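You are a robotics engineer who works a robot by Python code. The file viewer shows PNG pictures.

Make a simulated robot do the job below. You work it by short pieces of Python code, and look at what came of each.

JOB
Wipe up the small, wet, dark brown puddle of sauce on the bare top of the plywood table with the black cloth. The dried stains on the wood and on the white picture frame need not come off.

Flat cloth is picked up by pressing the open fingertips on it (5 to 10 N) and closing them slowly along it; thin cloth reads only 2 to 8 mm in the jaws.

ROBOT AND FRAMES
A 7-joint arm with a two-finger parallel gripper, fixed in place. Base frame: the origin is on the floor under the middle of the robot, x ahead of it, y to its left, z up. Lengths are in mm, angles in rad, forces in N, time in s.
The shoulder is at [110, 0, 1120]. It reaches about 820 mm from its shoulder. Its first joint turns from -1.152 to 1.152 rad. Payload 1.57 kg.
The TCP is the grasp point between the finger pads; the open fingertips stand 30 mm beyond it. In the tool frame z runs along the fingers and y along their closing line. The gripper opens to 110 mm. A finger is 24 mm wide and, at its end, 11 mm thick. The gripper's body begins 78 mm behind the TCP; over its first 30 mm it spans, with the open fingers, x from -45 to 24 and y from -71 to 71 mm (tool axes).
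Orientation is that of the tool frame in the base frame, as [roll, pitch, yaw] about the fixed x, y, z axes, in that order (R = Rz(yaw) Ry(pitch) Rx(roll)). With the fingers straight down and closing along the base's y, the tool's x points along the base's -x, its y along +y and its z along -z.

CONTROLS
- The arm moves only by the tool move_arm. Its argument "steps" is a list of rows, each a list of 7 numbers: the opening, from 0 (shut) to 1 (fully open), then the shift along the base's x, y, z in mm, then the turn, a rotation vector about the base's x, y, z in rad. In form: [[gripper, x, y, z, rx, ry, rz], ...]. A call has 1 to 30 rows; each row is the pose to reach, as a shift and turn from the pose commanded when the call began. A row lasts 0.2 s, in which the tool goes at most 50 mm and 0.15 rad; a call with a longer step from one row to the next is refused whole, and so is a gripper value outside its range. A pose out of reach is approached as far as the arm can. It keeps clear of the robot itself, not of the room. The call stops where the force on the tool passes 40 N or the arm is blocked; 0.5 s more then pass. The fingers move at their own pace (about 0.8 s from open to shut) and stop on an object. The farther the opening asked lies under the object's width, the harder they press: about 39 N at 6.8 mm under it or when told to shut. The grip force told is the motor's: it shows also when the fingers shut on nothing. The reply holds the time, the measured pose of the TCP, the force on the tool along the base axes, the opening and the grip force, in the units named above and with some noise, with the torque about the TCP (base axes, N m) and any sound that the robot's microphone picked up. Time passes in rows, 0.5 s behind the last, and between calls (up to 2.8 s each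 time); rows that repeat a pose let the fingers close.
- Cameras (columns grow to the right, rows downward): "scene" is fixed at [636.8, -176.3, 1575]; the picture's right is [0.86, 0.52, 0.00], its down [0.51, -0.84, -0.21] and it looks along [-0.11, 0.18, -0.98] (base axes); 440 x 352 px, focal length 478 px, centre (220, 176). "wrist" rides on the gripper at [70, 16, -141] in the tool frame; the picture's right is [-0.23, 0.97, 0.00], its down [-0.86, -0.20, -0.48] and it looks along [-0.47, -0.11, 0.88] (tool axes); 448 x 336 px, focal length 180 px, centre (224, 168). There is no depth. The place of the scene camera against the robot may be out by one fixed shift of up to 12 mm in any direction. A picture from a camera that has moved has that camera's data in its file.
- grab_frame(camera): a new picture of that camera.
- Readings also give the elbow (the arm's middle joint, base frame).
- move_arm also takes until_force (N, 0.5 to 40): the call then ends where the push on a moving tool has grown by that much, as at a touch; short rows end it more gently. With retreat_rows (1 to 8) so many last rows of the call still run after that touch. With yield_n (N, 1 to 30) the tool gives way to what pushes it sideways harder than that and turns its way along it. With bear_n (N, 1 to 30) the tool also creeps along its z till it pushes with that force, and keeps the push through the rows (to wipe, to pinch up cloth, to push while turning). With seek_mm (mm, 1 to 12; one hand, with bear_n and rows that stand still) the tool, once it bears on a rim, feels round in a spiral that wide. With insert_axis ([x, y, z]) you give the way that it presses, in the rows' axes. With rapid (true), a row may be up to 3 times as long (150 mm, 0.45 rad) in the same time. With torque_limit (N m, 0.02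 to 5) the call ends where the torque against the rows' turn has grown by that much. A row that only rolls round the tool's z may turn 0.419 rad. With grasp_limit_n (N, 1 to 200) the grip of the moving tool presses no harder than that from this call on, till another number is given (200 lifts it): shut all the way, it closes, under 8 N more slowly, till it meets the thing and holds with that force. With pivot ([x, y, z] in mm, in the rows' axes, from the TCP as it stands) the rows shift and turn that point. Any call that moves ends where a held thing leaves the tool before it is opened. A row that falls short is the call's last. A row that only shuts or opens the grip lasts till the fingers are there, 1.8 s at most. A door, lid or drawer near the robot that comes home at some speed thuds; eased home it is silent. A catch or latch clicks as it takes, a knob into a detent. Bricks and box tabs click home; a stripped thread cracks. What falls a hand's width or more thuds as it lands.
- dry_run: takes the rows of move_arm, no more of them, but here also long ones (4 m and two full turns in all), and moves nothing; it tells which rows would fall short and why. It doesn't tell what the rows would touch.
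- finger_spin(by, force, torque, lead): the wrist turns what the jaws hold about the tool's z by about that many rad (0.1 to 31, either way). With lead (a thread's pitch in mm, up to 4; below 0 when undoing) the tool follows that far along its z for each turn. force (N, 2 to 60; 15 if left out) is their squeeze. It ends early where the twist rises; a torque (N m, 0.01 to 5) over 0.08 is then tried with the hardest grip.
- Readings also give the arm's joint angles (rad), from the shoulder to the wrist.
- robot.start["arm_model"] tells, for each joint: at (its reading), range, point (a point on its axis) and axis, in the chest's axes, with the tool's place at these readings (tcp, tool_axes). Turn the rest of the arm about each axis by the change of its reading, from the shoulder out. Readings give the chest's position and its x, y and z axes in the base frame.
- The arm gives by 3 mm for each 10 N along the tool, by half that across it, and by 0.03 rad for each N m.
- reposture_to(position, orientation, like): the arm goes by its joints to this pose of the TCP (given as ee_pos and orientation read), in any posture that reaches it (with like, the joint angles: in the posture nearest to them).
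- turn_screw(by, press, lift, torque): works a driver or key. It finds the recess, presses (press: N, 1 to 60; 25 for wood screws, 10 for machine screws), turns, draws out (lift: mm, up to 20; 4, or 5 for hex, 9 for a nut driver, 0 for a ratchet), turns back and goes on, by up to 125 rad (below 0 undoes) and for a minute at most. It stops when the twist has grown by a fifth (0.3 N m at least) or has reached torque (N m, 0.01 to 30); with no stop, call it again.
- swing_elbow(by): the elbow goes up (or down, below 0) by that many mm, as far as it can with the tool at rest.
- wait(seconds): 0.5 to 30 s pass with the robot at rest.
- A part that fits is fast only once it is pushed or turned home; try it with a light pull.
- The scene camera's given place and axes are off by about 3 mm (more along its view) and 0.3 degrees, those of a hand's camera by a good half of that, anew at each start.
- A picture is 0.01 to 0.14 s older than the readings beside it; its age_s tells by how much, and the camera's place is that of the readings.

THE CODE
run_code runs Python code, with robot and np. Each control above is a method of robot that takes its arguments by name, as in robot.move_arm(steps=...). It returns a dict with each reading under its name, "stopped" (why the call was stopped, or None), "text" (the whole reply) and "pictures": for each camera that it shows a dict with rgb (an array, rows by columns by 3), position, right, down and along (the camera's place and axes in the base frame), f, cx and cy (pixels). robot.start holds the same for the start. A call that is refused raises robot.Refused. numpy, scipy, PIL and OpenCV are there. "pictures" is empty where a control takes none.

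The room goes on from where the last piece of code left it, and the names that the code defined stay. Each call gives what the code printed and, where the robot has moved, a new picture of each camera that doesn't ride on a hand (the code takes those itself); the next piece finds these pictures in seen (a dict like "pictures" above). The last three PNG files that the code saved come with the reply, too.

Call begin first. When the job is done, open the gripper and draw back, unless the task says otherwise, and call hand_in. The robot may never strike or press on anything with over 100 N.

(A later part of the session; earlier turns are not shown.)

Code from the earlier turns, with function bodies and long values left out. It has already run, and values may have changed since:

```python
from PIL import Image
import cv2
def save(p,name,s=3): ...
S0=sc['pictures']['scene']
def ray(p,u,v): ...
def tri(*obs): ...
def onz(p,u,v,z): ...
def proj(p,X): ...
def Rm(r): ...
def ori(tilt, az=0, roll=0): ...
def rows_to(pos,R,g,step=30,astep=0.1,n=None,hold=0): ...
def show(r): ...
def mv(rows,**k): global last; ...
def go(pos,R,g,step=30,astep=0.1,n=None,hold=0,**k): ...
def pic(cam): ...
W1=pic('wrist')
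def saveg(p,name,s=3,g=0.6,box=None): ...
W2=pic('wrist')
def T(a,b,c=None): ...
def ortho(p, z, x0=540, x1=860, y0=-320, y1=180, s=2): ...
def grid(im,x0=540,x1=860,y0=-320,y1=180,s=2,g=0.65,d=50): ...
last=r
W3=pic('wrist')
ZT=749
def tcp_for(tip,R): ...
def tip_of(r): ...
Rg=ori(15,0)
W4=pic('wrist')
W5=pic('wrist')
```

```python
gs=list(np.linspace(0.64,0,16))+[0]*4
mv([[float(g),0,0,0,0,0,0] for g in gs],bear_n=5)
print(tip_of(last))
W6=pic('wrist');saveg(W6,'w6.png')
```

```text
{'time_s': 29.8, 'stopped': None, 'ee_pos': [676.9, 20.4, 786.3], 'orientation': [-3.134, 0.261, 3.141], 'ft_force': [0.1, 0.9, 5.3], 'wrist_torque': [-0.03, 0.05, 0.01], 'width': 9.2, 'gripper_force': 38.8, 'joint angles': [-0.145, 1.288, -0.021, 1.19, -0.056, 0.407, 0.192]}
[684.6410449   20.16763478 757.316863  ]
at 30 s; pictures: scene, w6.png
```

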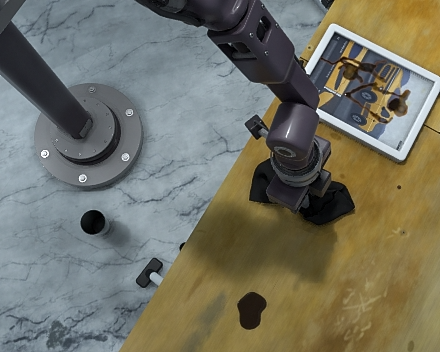

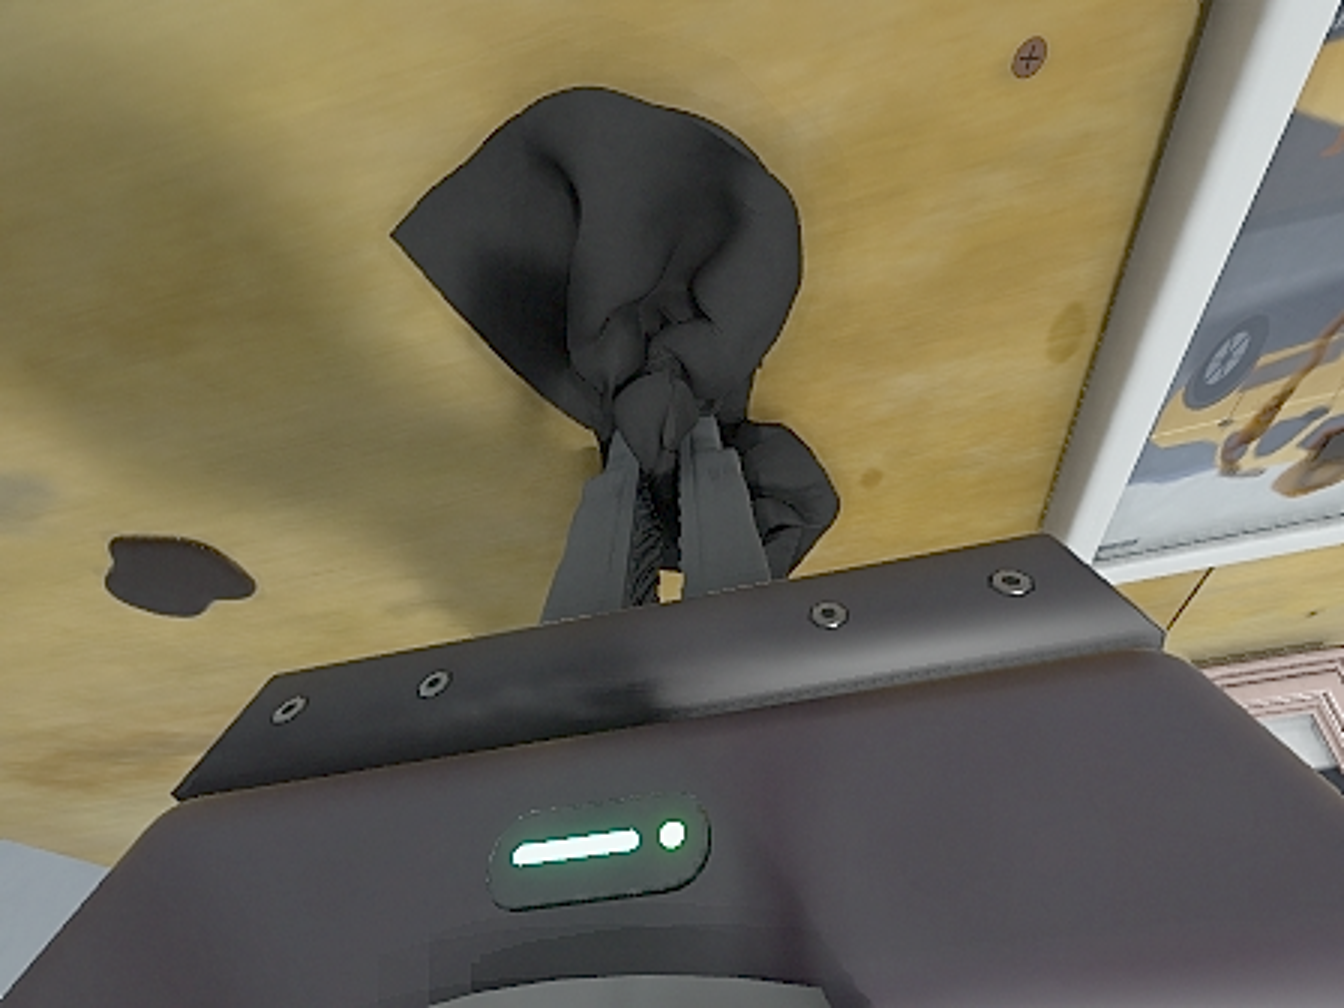

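```python
go(tcp_for((684,15,860),Rg),Rg,0,step=10,hold=2)
print(tip_of(last))
W7=pic('wrist');saveg(W7,'w7.png')
saveg(pic('scene'),'s.png',box=(180,100,440,352),s=4)
```

```text
{'time_s': 32.5, 'stopped': None, 'ee_pos': [675.1, 16.7, 887.9], 'orientation': [-3.141, 0.257, 3.14], 'ft_force': [0.8, 0.0, 0.7], 'wrist_torque': [-0.06, 0.0, 0.0], 'width': 9.1, 'gripper_force': 38.5, 'joint angles': [-0.126, 1.054, -0.005, 1.272, -0.051, 0.56, 0.164]}
[682.72536756  16.67007579 858.885299  ]
at 33 s; pictures: scene, w7.png, s.png
```

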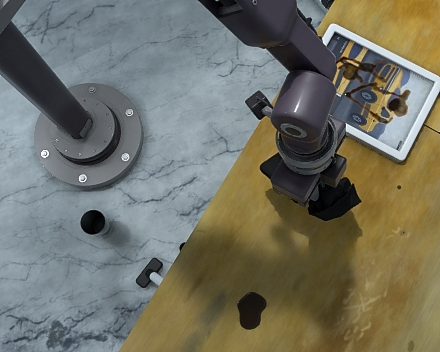

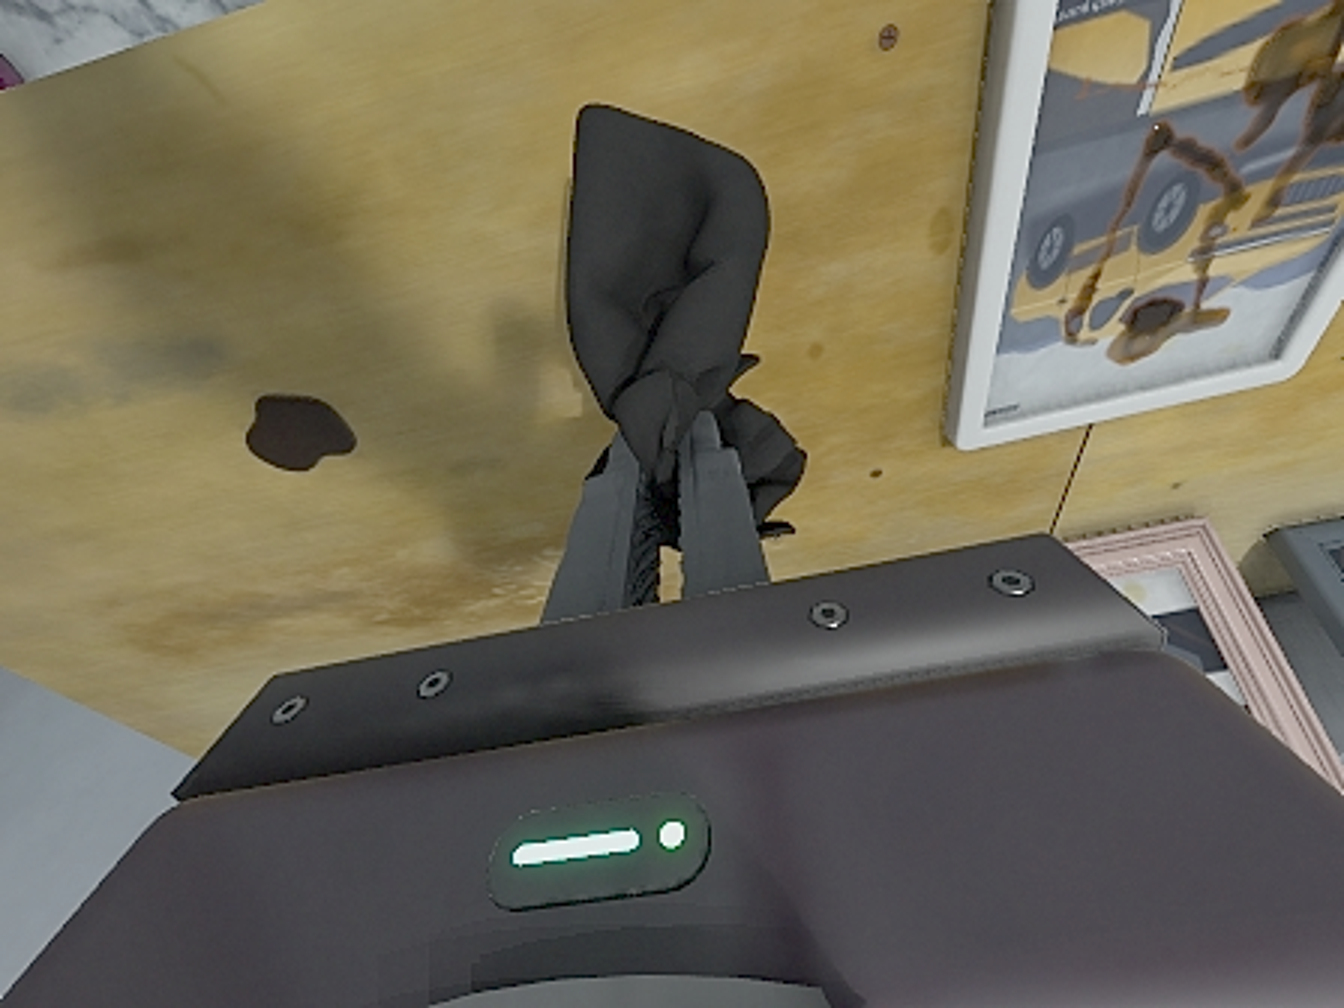

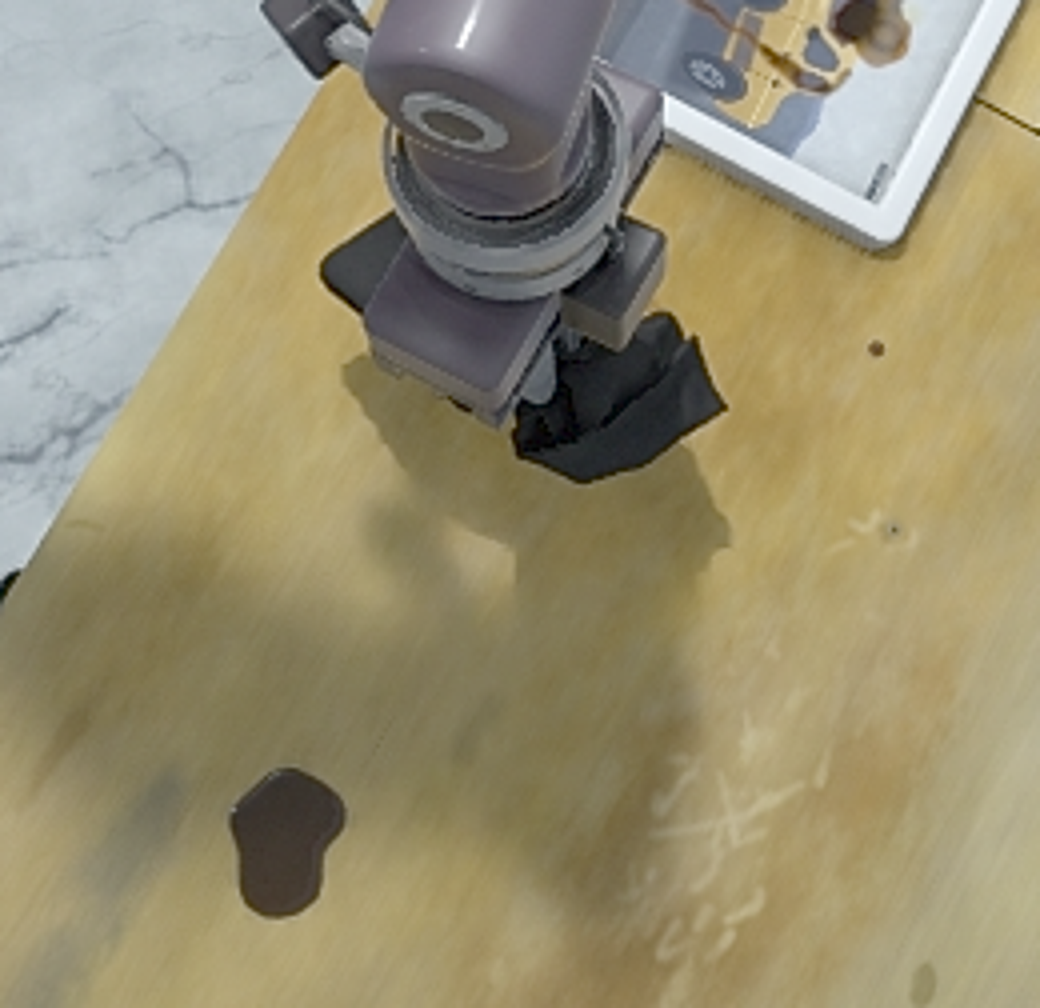

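```python
Rw=ori(22,-15)
for t in [(705,-255,757),(730,-255,757),(745,-200,757),(745,-240,757)]:
    print(t,robot.dry_run(steps=rows_to(tcp_for(t,Rw),Rw,0,n=10))['text'])
go(tcp_for((703,-125,850),Rw),Rw,0,step=15,hold=1)
go(tcp_for((703,-125,790),Rw),Rw,0,step=8,hold=1)
go(tcp_for((703,-125,752),Rw),Rw,0,step=2.5,until_force=4)
print(tip_of(last))
W8=pic('wrist');saveg(W8,'w8.png')
saveg(pic('scene'),'s.png',box=(180,100,440,352),s=4)
```

```text
(705, -255, 757) every row is in reach
(730, -255, 757) every row is in reach
(745, -200, 757) every row is in reach
(745, -240, 757) every row is in reach
{'time_s': 36.0, 'stopped': None, 'ee_pos': [693.3, -123.1, 878.7], 'orientation': [3.137, 0.39, 2.88], 'ft_force': [0.3, 0.6, -0.9], 'wrist_torque': [-0.04, 0.02, 0.12], 'width': 8.8, 'gripper_force': 38.7, 'joint angles': [0.079, 1.105, -0.063, 1.255, -0.005, 0.398, 0.168]}
{'time_s': 38.1, 'stopped': None, 'ee_pos': [691.4, -122.1, 816.2], 'orientation': [-3.139, 0.384, 2.88], 'ft_force': [0.4, 0.5, 0.5], 'wrist_torque': [-0.03, -0.01, 0.14], 'width': 8.8, 'gripper_force': 39.6, 'joint angles': [0.068, 1.243, -0.073, 1.208, -0.002, 0.316, 0.187]}
{'time_s': 41.7, 'stopped': "stopped in row 15: the force on the tool changed by as much as was asked; the commanded pose now lies on the row's line, as far along as the tool got", 'ee_pos': [693.1, -122.1, 786.9], 'orientation': [3.137, 0.378, 2.879], 'ft_force': [-0.2, 0.1, 2.8], 'wrist_torque': [0.03, -0.01, 0.1], 'width': 8.8, 'gripper_force': 38.8, 'joint angles': [0.08, 1.318, -0.061, 1.154, -0.009, 0.3, 0.187]}
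[ 703.8279832  -124.8410077   759.01815549]
at 42 s; pictures: scene, w8.png, s.png
```

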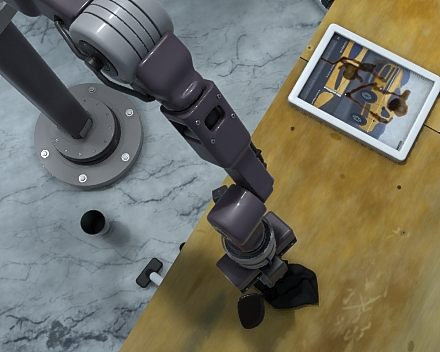

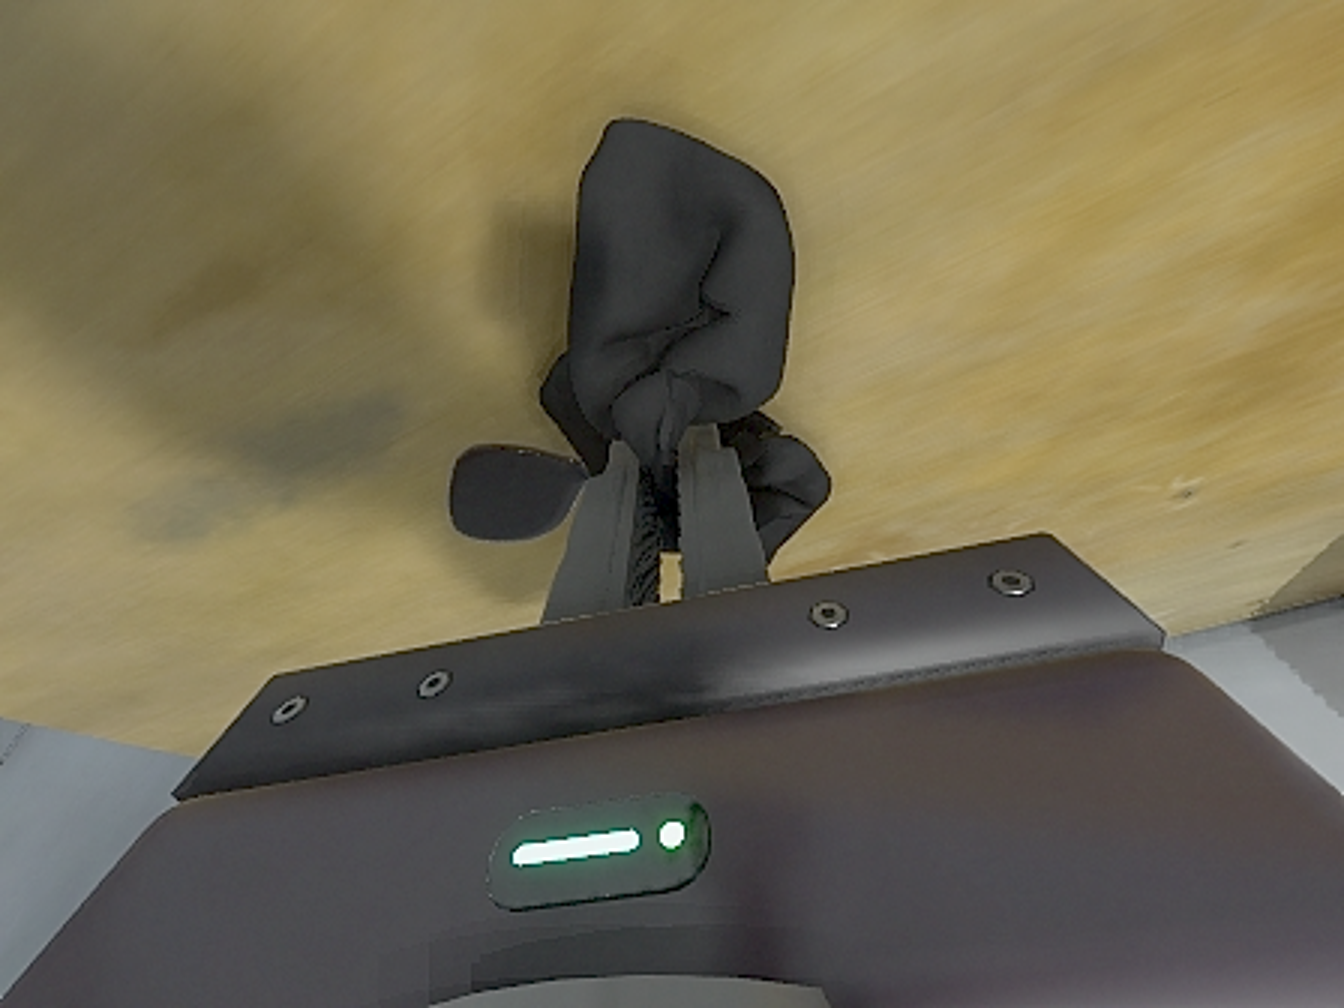

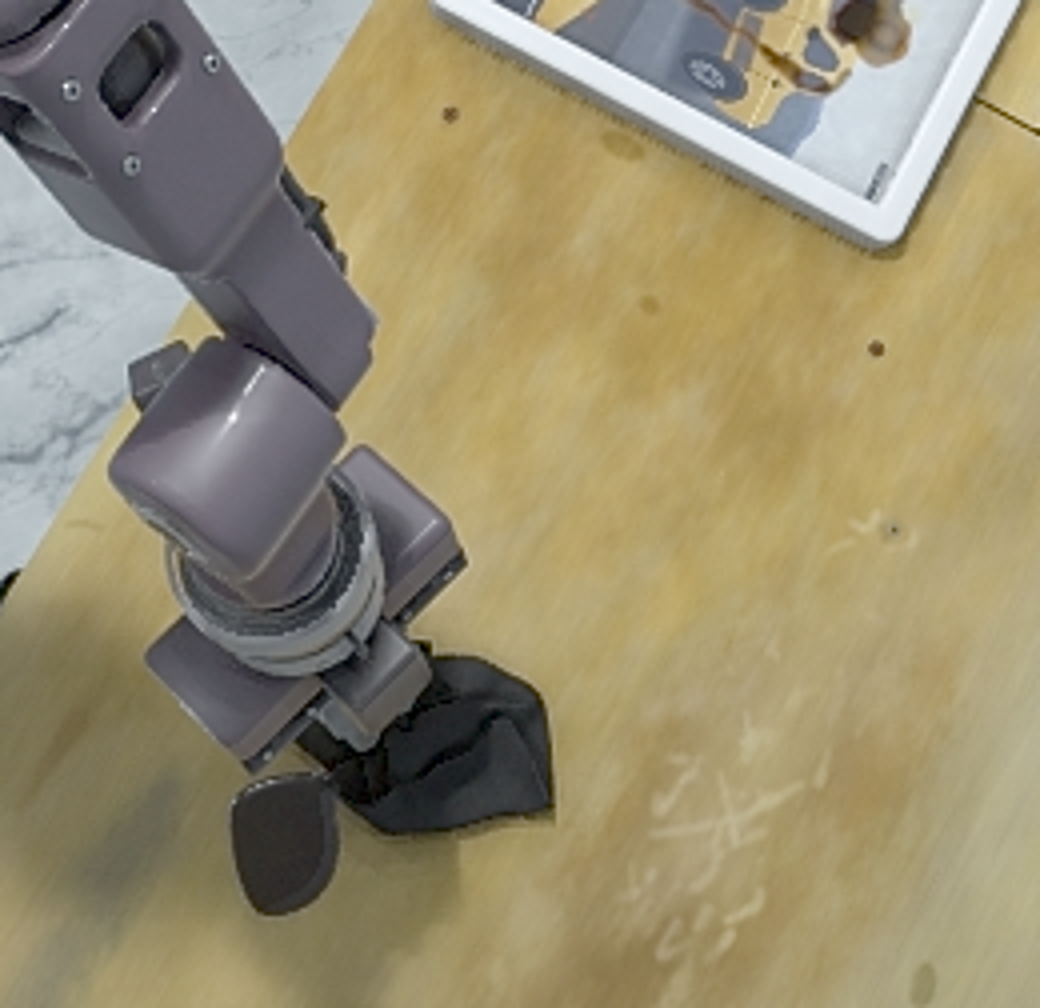

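```python
mv([[0,0,0,0,0,0,0]]*4+[[0,0,-3.0*i,0,0,0,0] for i in range(1,25)],bear_n=7)
print(tip_of(last))
saveg(pic('wrist'),'w8.png')
saveg(pic('scene'),'s.png',box=(180,180,400,352),s=4)
```

```text
{'time_s': 47.6, 'stopped': None, 'ee_pos': [694.4, -194.1, 786.9], 'orientation': [3.134, 0.378, 2.876], 'ft_force': [0.4, 2.1, 6.9], 'wrist_torque': [0.05, 0.03, 0.16], 'width': 8.8, 'gripper_force': 39.3, 'joint angles': [0.262, 1.37, 0.037, 0.997, -0.075, 0.398, 0.066]}
[ 705.1431395  -196.78628346  759.01866512]
at 49 s; pictures: scene, w8.png, s.png
```

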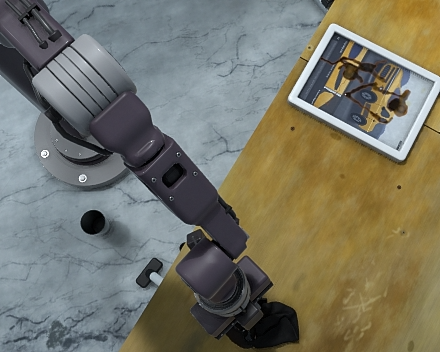

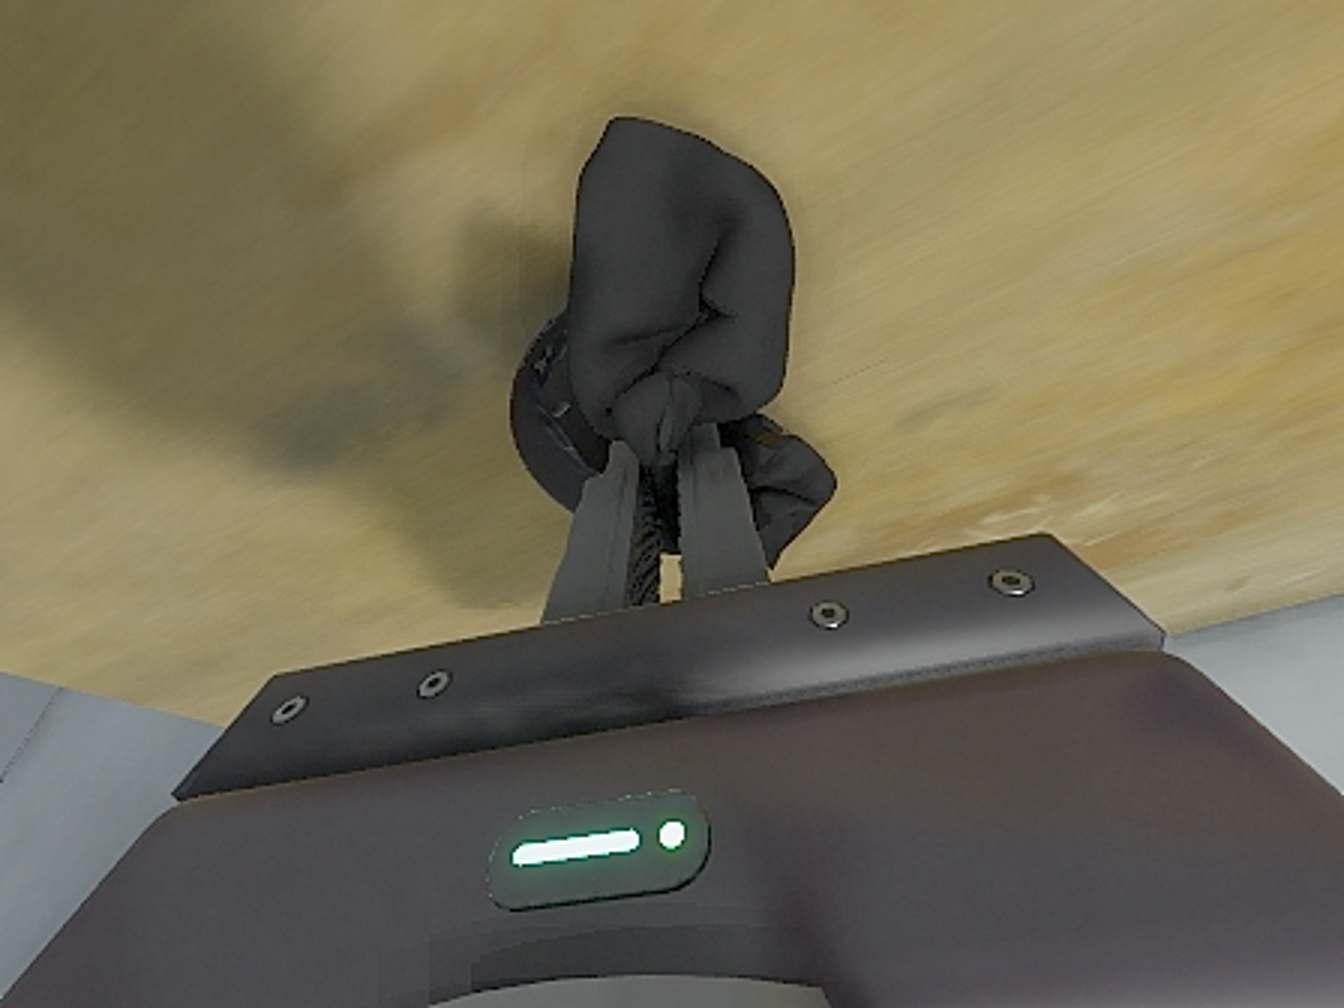

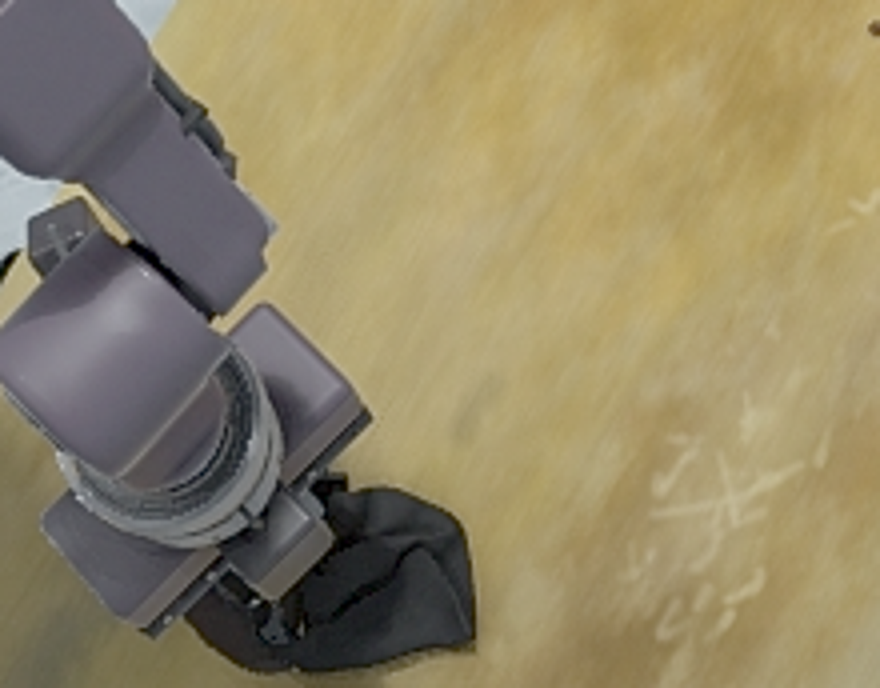

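```python
def crop(p,box,s,g=0.6):
    a=p['rgb'][box[1]:box[3],box[0]:box[2]]
    a=(255*(a/255.)**g).astype(np.uint8)
    return cv2.resize(a,None,fx=s,fy=s,interpolation=cv2.INTER_CUBIC)
ims=[crop(pic('wrist'),(140,70,290,210),4)]
for t in (3,5,10):
    last=robot.wait(seconds=t); ims.append(crop(pic('wrist'),(140,70,290,210),4))
show(last)
Image.fromarray(np.vstack([np.hstack(ims[:2]),np.hstack(ims[2:])])).save('m.png')
```

```text
{'time_s': 70.4, 'stopped': None, 'ee_pos': [694.4, -194.1, 786.9], 'orientation': [3.134, 0.378, 2.876], 'ft_force': [0.0, 1.6, 6.2], 'wrist_torque': [0.05, 0.0, 0.14], 'width': 8.8, 'gripper_force': 39.4, 'joint angles': [0.262, 1.37, 0.035, 0.997, -0.075, 0.396, 0.066]}
at 71 s; pictures: scene, m.png
```

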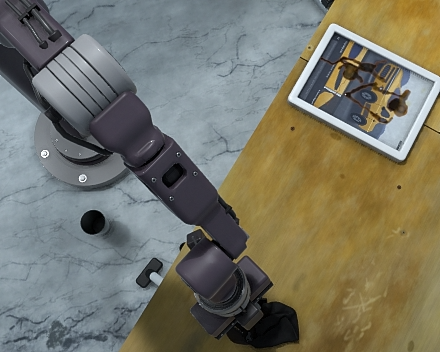

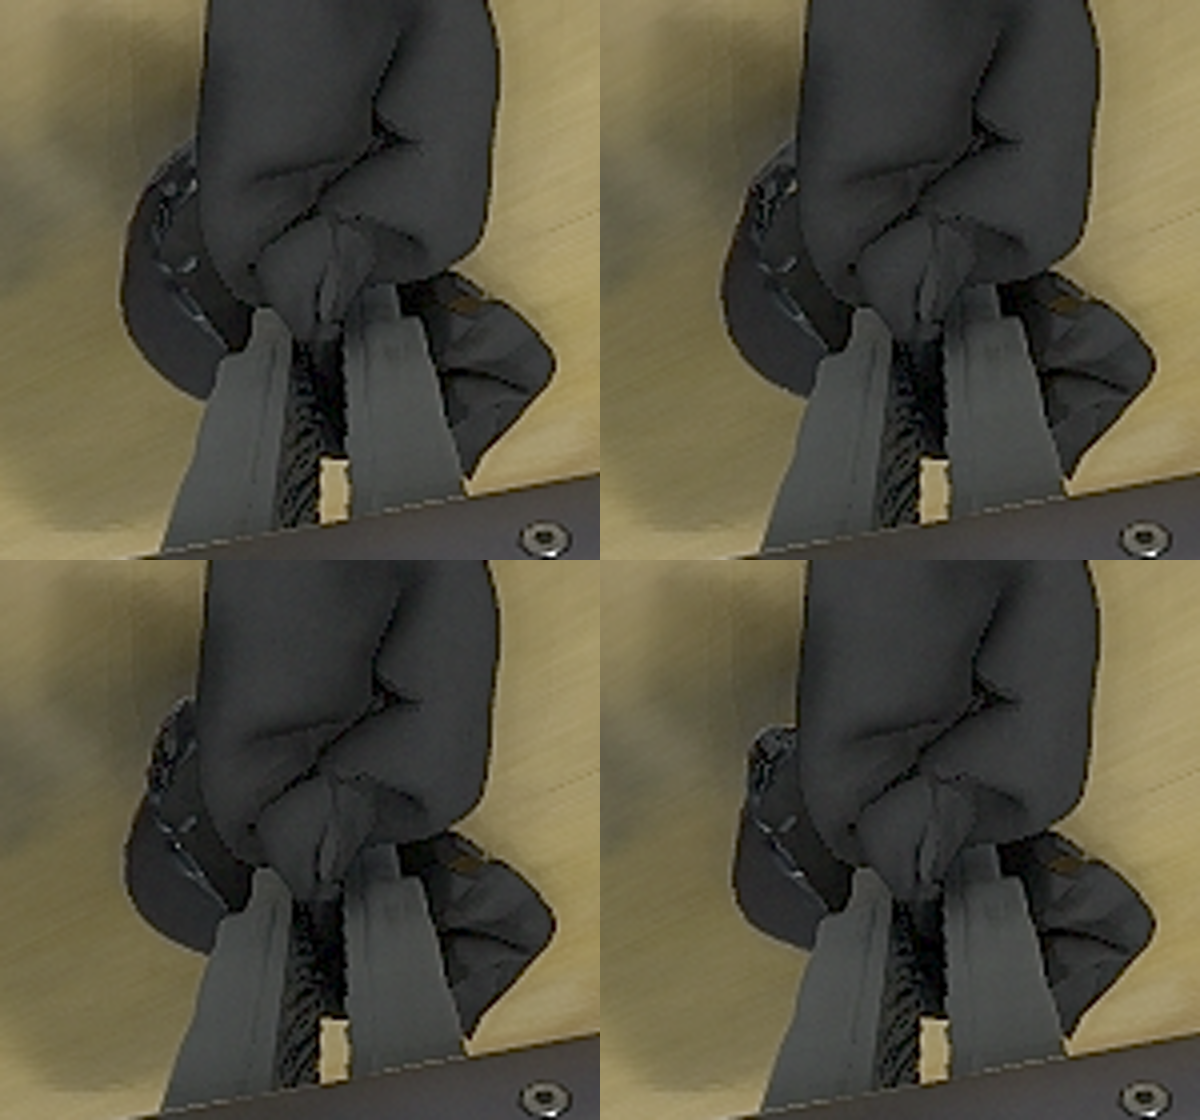

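```python
ims=[]
for t in (10,10,10,10):
    last=robot.wait(seconds=t); ims.append(crop(pic('wrist'),(140,70,290,210),4))
show(last)
Image.fromarray(np.vstack([np.hstack(ims[:2]),np.hstack(ims[2:])])).save('m.png')
```

```text
{'time_s': 113.5, 'stopped': None, 'ee_pos': [694.4, -194.1, 786.9], 'orientation': [3.134, 0.378, 2.876], 'ft_force': [-0.5, 1.6, 6.2], 'wrist_torque': [0.04, 0.03, 0.12], 'width': 8.8, 'gripper_force': 39.2, 'joint angles': [0.262, 1.37, 0.035, 0.997, -0.075, 0.396, 0.066]}
at 114 s; pictures: scene, m.png
```

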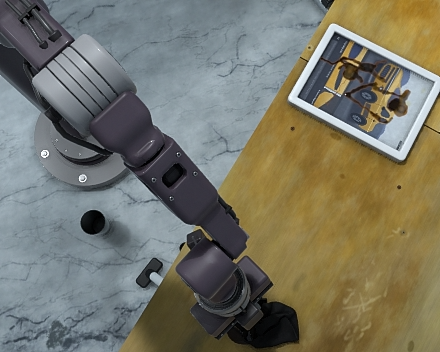

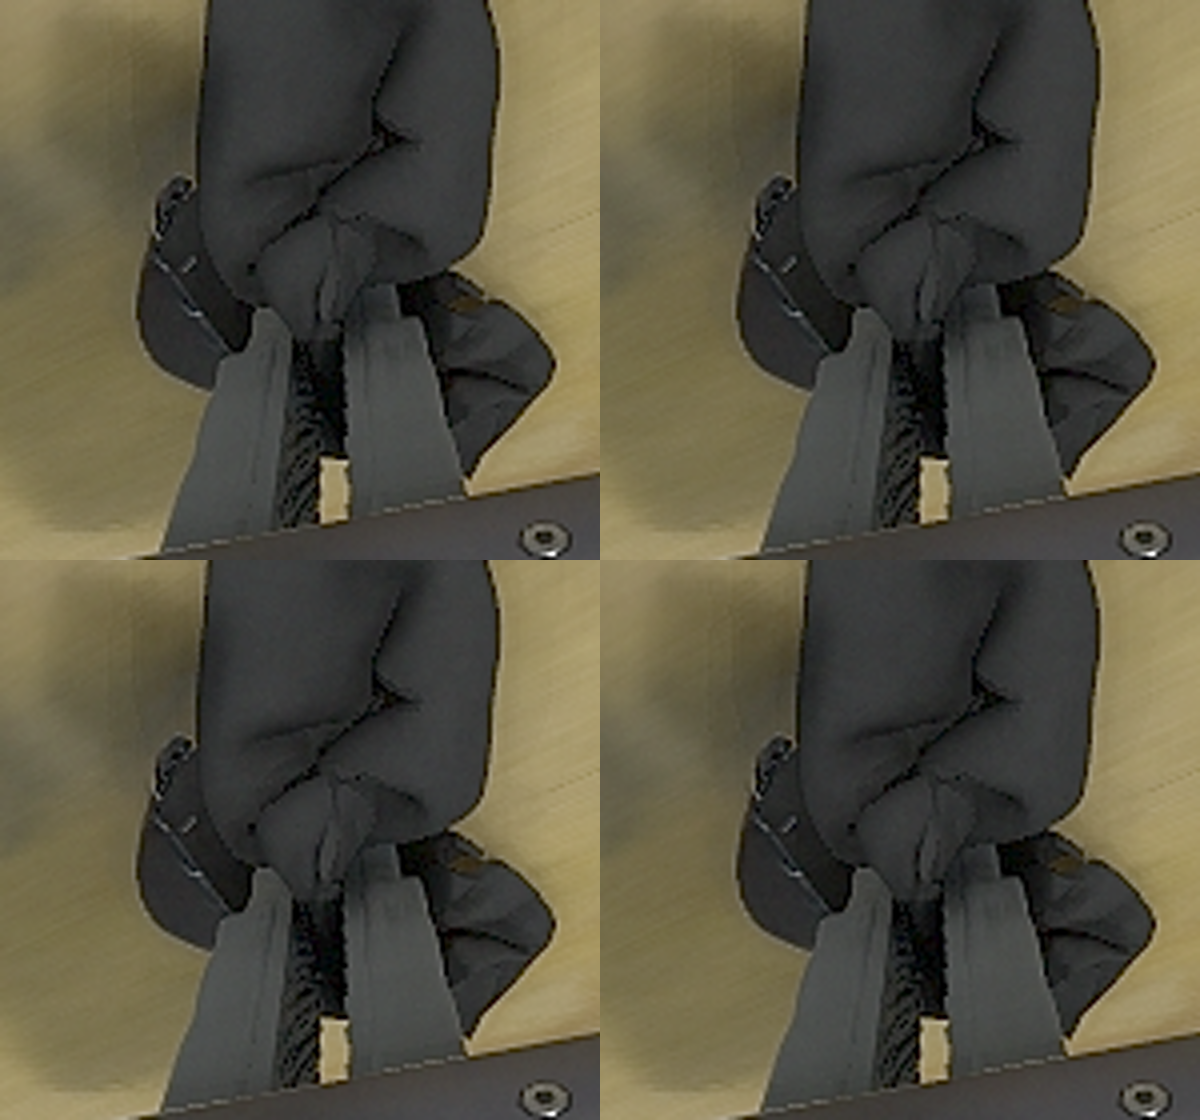

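```python
p=tip_of(last)
go(tcp_for((p[0],p[1],830),Rw),Rw,0,step=8,hold=2)
Wa=pic('wrist')
go(tcp_for((700,-100,850),Rw),Rw,0,step=12,hold=2)
Wb=pic('wrist');saveg(Wb,'w8.png');saveg(Wa,'w7.png')
saveg(pic('scene'),'s.png',box=(180,180,400,352),s=4)
```

```text
{'time_s': 115.8, 'stopped': None, 'ee_pos': [694.0, -196.1, 854.7], 'orientation': [-3.139, 0.383, 2.882], 'ft_force': [0.8, 0.0, -0.8], 'wrist_torque': [0.02, 0.02, 0.12], 'width': 8.8, 'gripper_force': 38.2, 'joint angles': [0.255, 1.204, 0.024, 1.098, -0.063, 0.459, 0.059]}
{'time_s': 118.3, 'stopped': None, 'ee_pos': [688.1, -96.9, 876.9], 'orientation': [-3.139, 0.383, 2.882], 'ft_force': [0.3, -0.2, -0.3], 'wrist_torque': [0.02, -0.03, 0.13], 'width': 8.8, 'gripper_force': 39.7, 'joint angles': [0.003, 1.089, -0.099, 1.304, 0.005, 0.377, 0.222]}
at 120 s; pictures: scene, w8.png, w7.png, s.png
```

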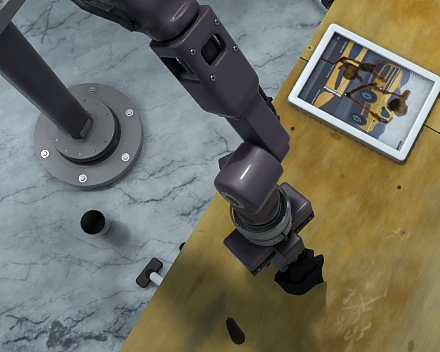

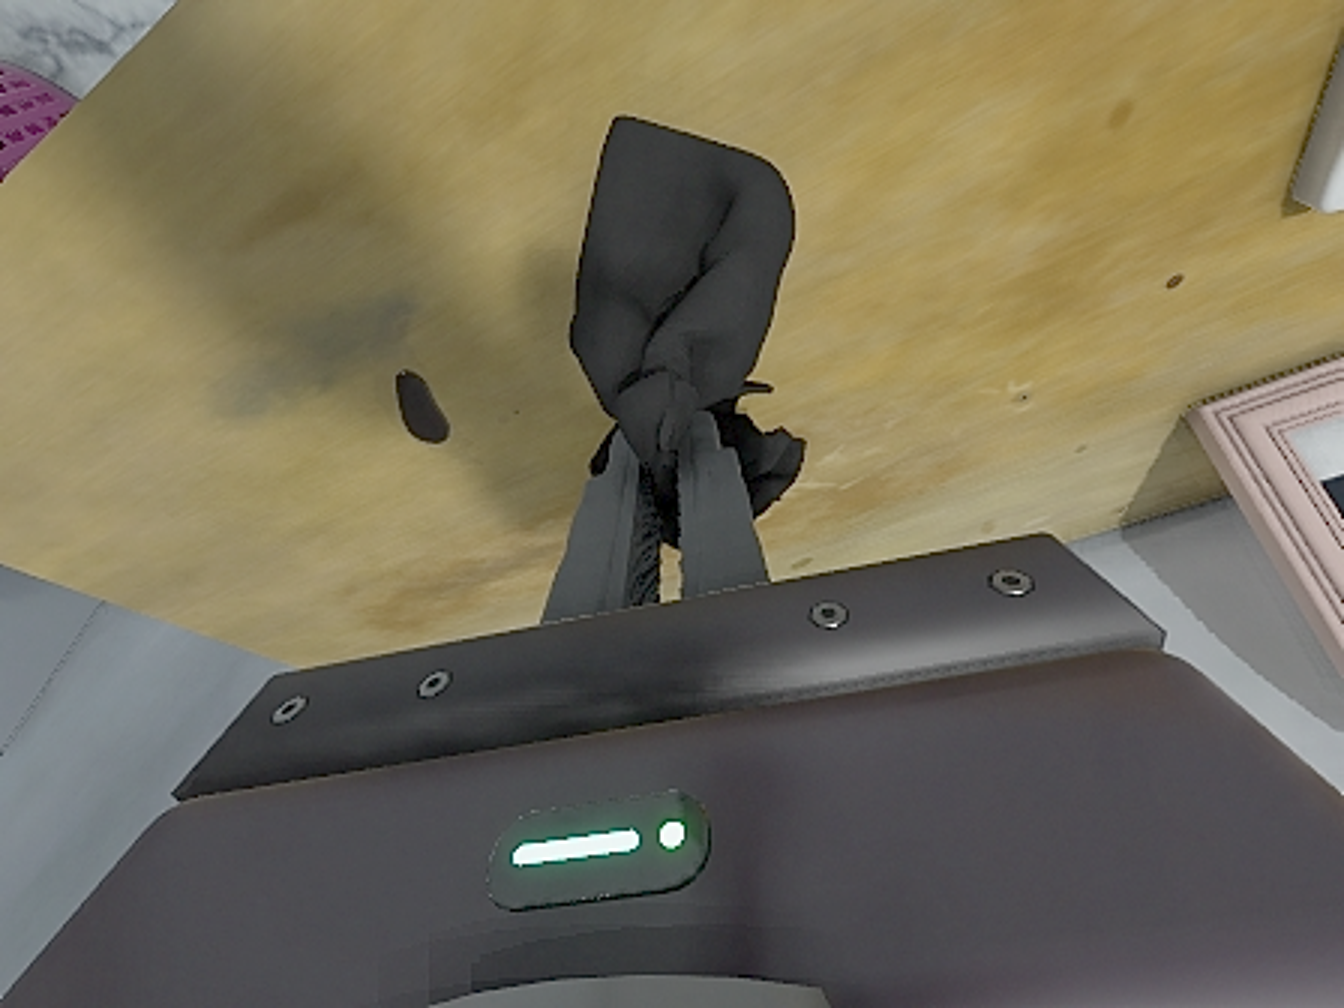

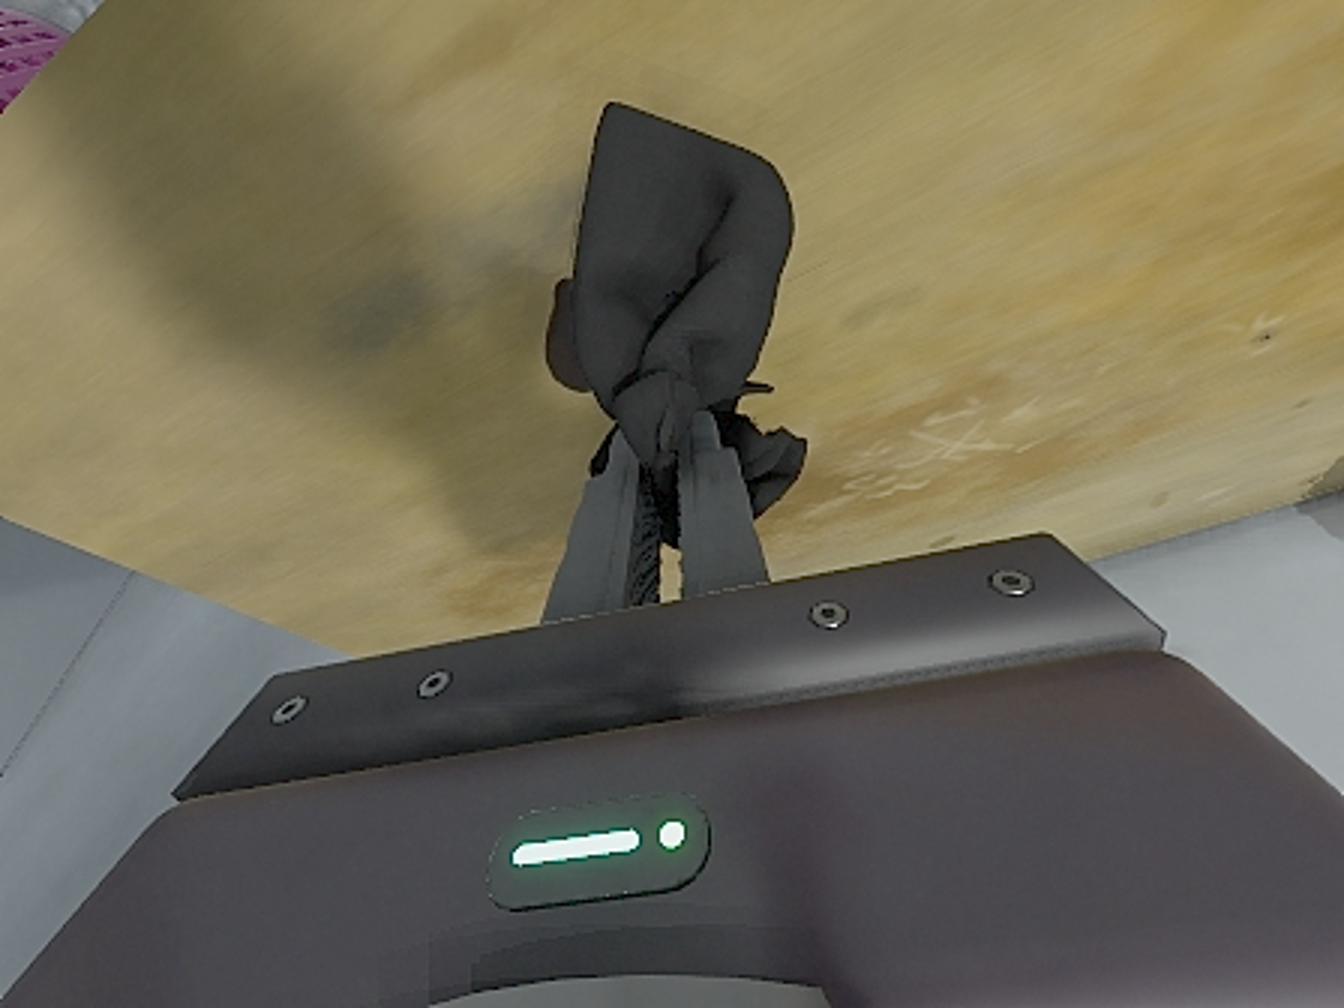

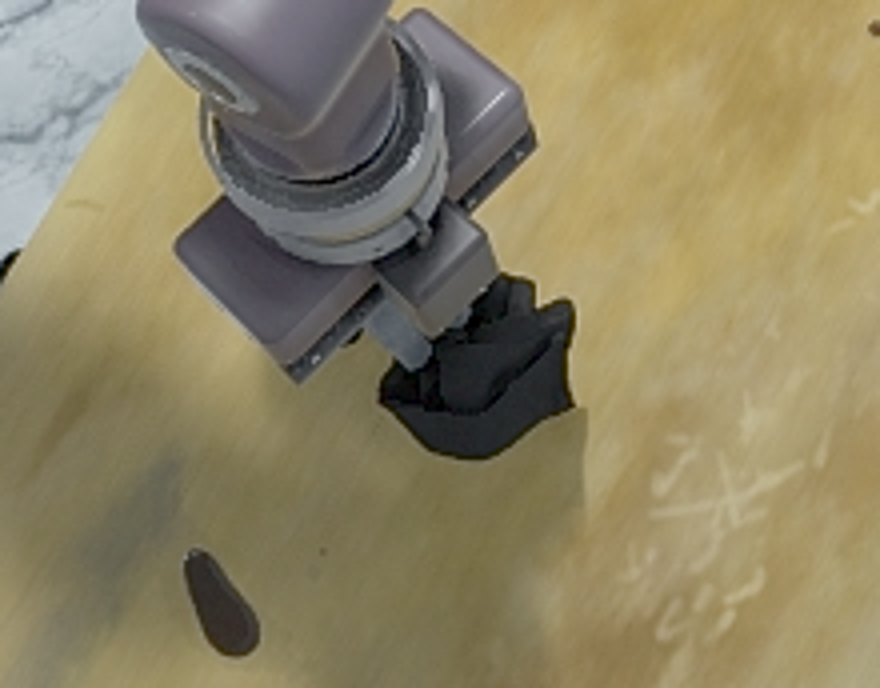

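```python
B=dict(x0=600,x1=800,y0=-320,y1=-100,s=3)
Sb=pic('scene')
Image.fromarray(np.hstack([grid(ortho(Wb,ZT,**B),**B),grid(ortho(Sb,ZT,**B),**B)])).save('o1.png')
print(onz(Wb,517/3,412/3,ZT),onz(Wb,405/3,371/3,ZT),onz(Wb,440/3,442/3,ZT))
for t in [(700,-290,757),(720,-290,757)]:
    print(t,robot.dry_run(steps=rows_to(tcp_for(t,Rw),Rw,0,n=10))['text'])
```

```text
[ 722.49401985 -195.31615317  749.        ] [ 673.93108465 -225.04950342  749.        ] [ 717.73297014 -245.75885955  749.        ]
(700, -290, 757) every row is in reach
(720, -290, 757) every row is in reach
at 121 s; pictures: scene, o1.png
```

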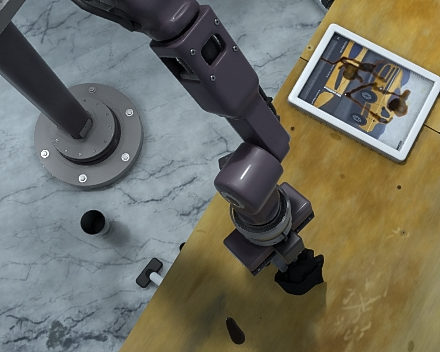

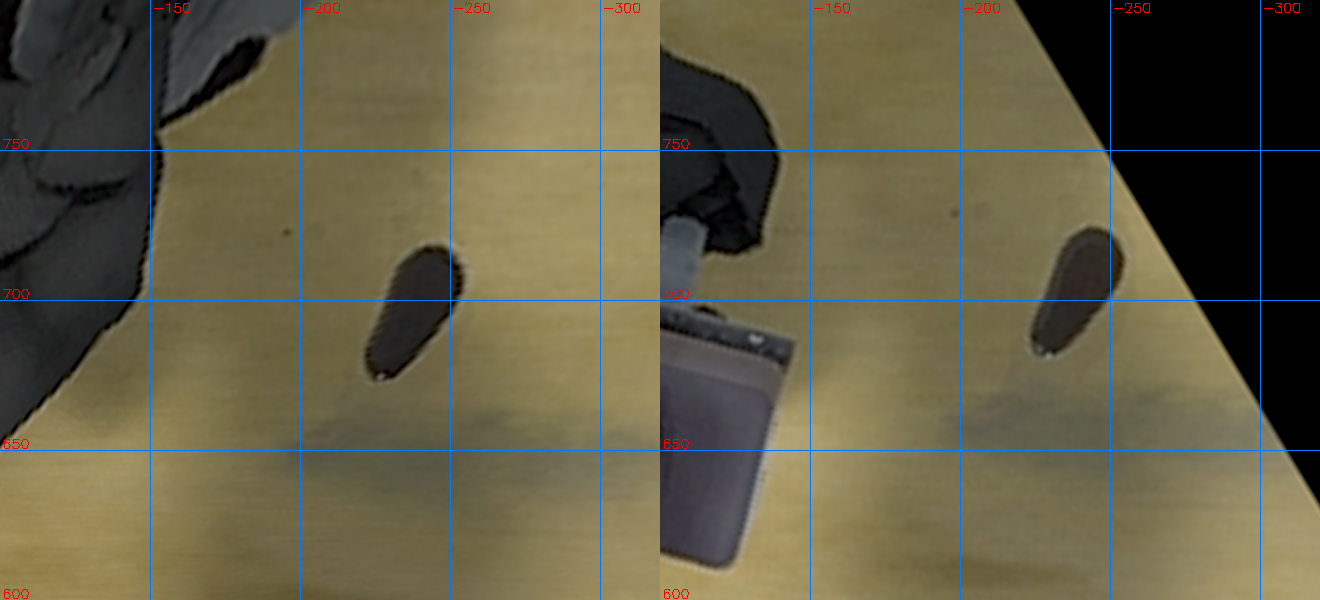

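```python
Rw2=ori(24,-18)
go(tcp_for((695,-290,840),Rw2),Rw2,0,step=15,hold=1)
go(tcp_for((695,-290,785),Rw2),Rw2,0,step=8,hold=1)
go(tcp_for((695,-290,752),Rw2),Rw2,0,step=2.5,until_force=4)
print(tip_of(last))
bx=(150,70,310,210)
ims=[crop(pic('wrist'),bx,4)]
mv([[0,0,0,0,0,0,0]]*4+[[0,0,1.5*i,0,0,0,0] for i in range(1,25)],bear_n=7)
ims.append(crop(pic('wrist'),bx,4))
last=robot.wait(seconds=8); ims.append(crop(pic('wrist'),bx,4))
last=robot.wait(seconds=10); ims.append(crop(pic('wrist'),bx,4))
print(tip_of(last))
Image.fromarray(np.vstack([np.hstack(ims[:2]),np.hstack(ims[2:])])).save('m.png')
```

```text
{'time_s': 123.9, 'stopped': None, 'ee_pos': [684.2, -286.1, 868.8], 'orientation': [3.14, 0.42, 2.827], 'ft_force': [0.5, 0.0, -0.4], 'wrist_torque': [0.0, -0.02, 0.15], 'width': 8.8, 'gripper_force': 39.1, 'joint angles': [0.443, 1.243, 0.105, 0.941, -0.096, 0.541, -0.045]}
{'time_s': 125.9, 'stopped': None, 'ee_pos': [684.1, -285.2, 811.4], 'orientation': [-3.141, 0.422, 2.827], 'ft_force': [0.7, -0.9, 0.0], 'wrist_torque': [-0.01, -0.01, 0.13], 'width': 8.8, 'gripper_force': 39.0, 'joint angles': [0.442, 1.367, 0.103, 0.89, -0.105, 0.466, -0.045]}
{'time_s': 128.6, 'stopped': "stopped in row 10: the force on the tool changed by as much as was asked; the commanded pose now lies on the row's line, as far along as the tool got", 'ee_pos': [682.5, -285.8, 792.7], 'orientation': [-3.141, 0.422, 2.827], 'ft_force': [-1.0, -0.3, 1.8], 'wrist_torque': [0.06, -0.02, 0.14], 'width': 8.8, 'gripper_force': 39.5, 'joint angles': [0.442, 1.417, 0.106, 0.853, -0.112, 0.454, -0.045]}
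[ 694.17902744 -289.61903997  765.33185699]
{'time_s': 134.8, 'stopped': None, 'ee_pos': [686.1, -251.9, 789.1], 'orientation': [-3.137, 0.428, 2.832], 'ft_force': [-0.1, -2.5, 8.8], 'wrist_torque': [-0.11, 0.0, 0.11], 'width': 8.8, 'gripper_force': 38.8, 'joint angles': [0.36, 1.386, 0.045, 0.963, -0.077, 0.367, 0.016]}
[ 698.23584899 -255.66769458  761.90616155]
at 153 s; pictures: scene, m.png
```

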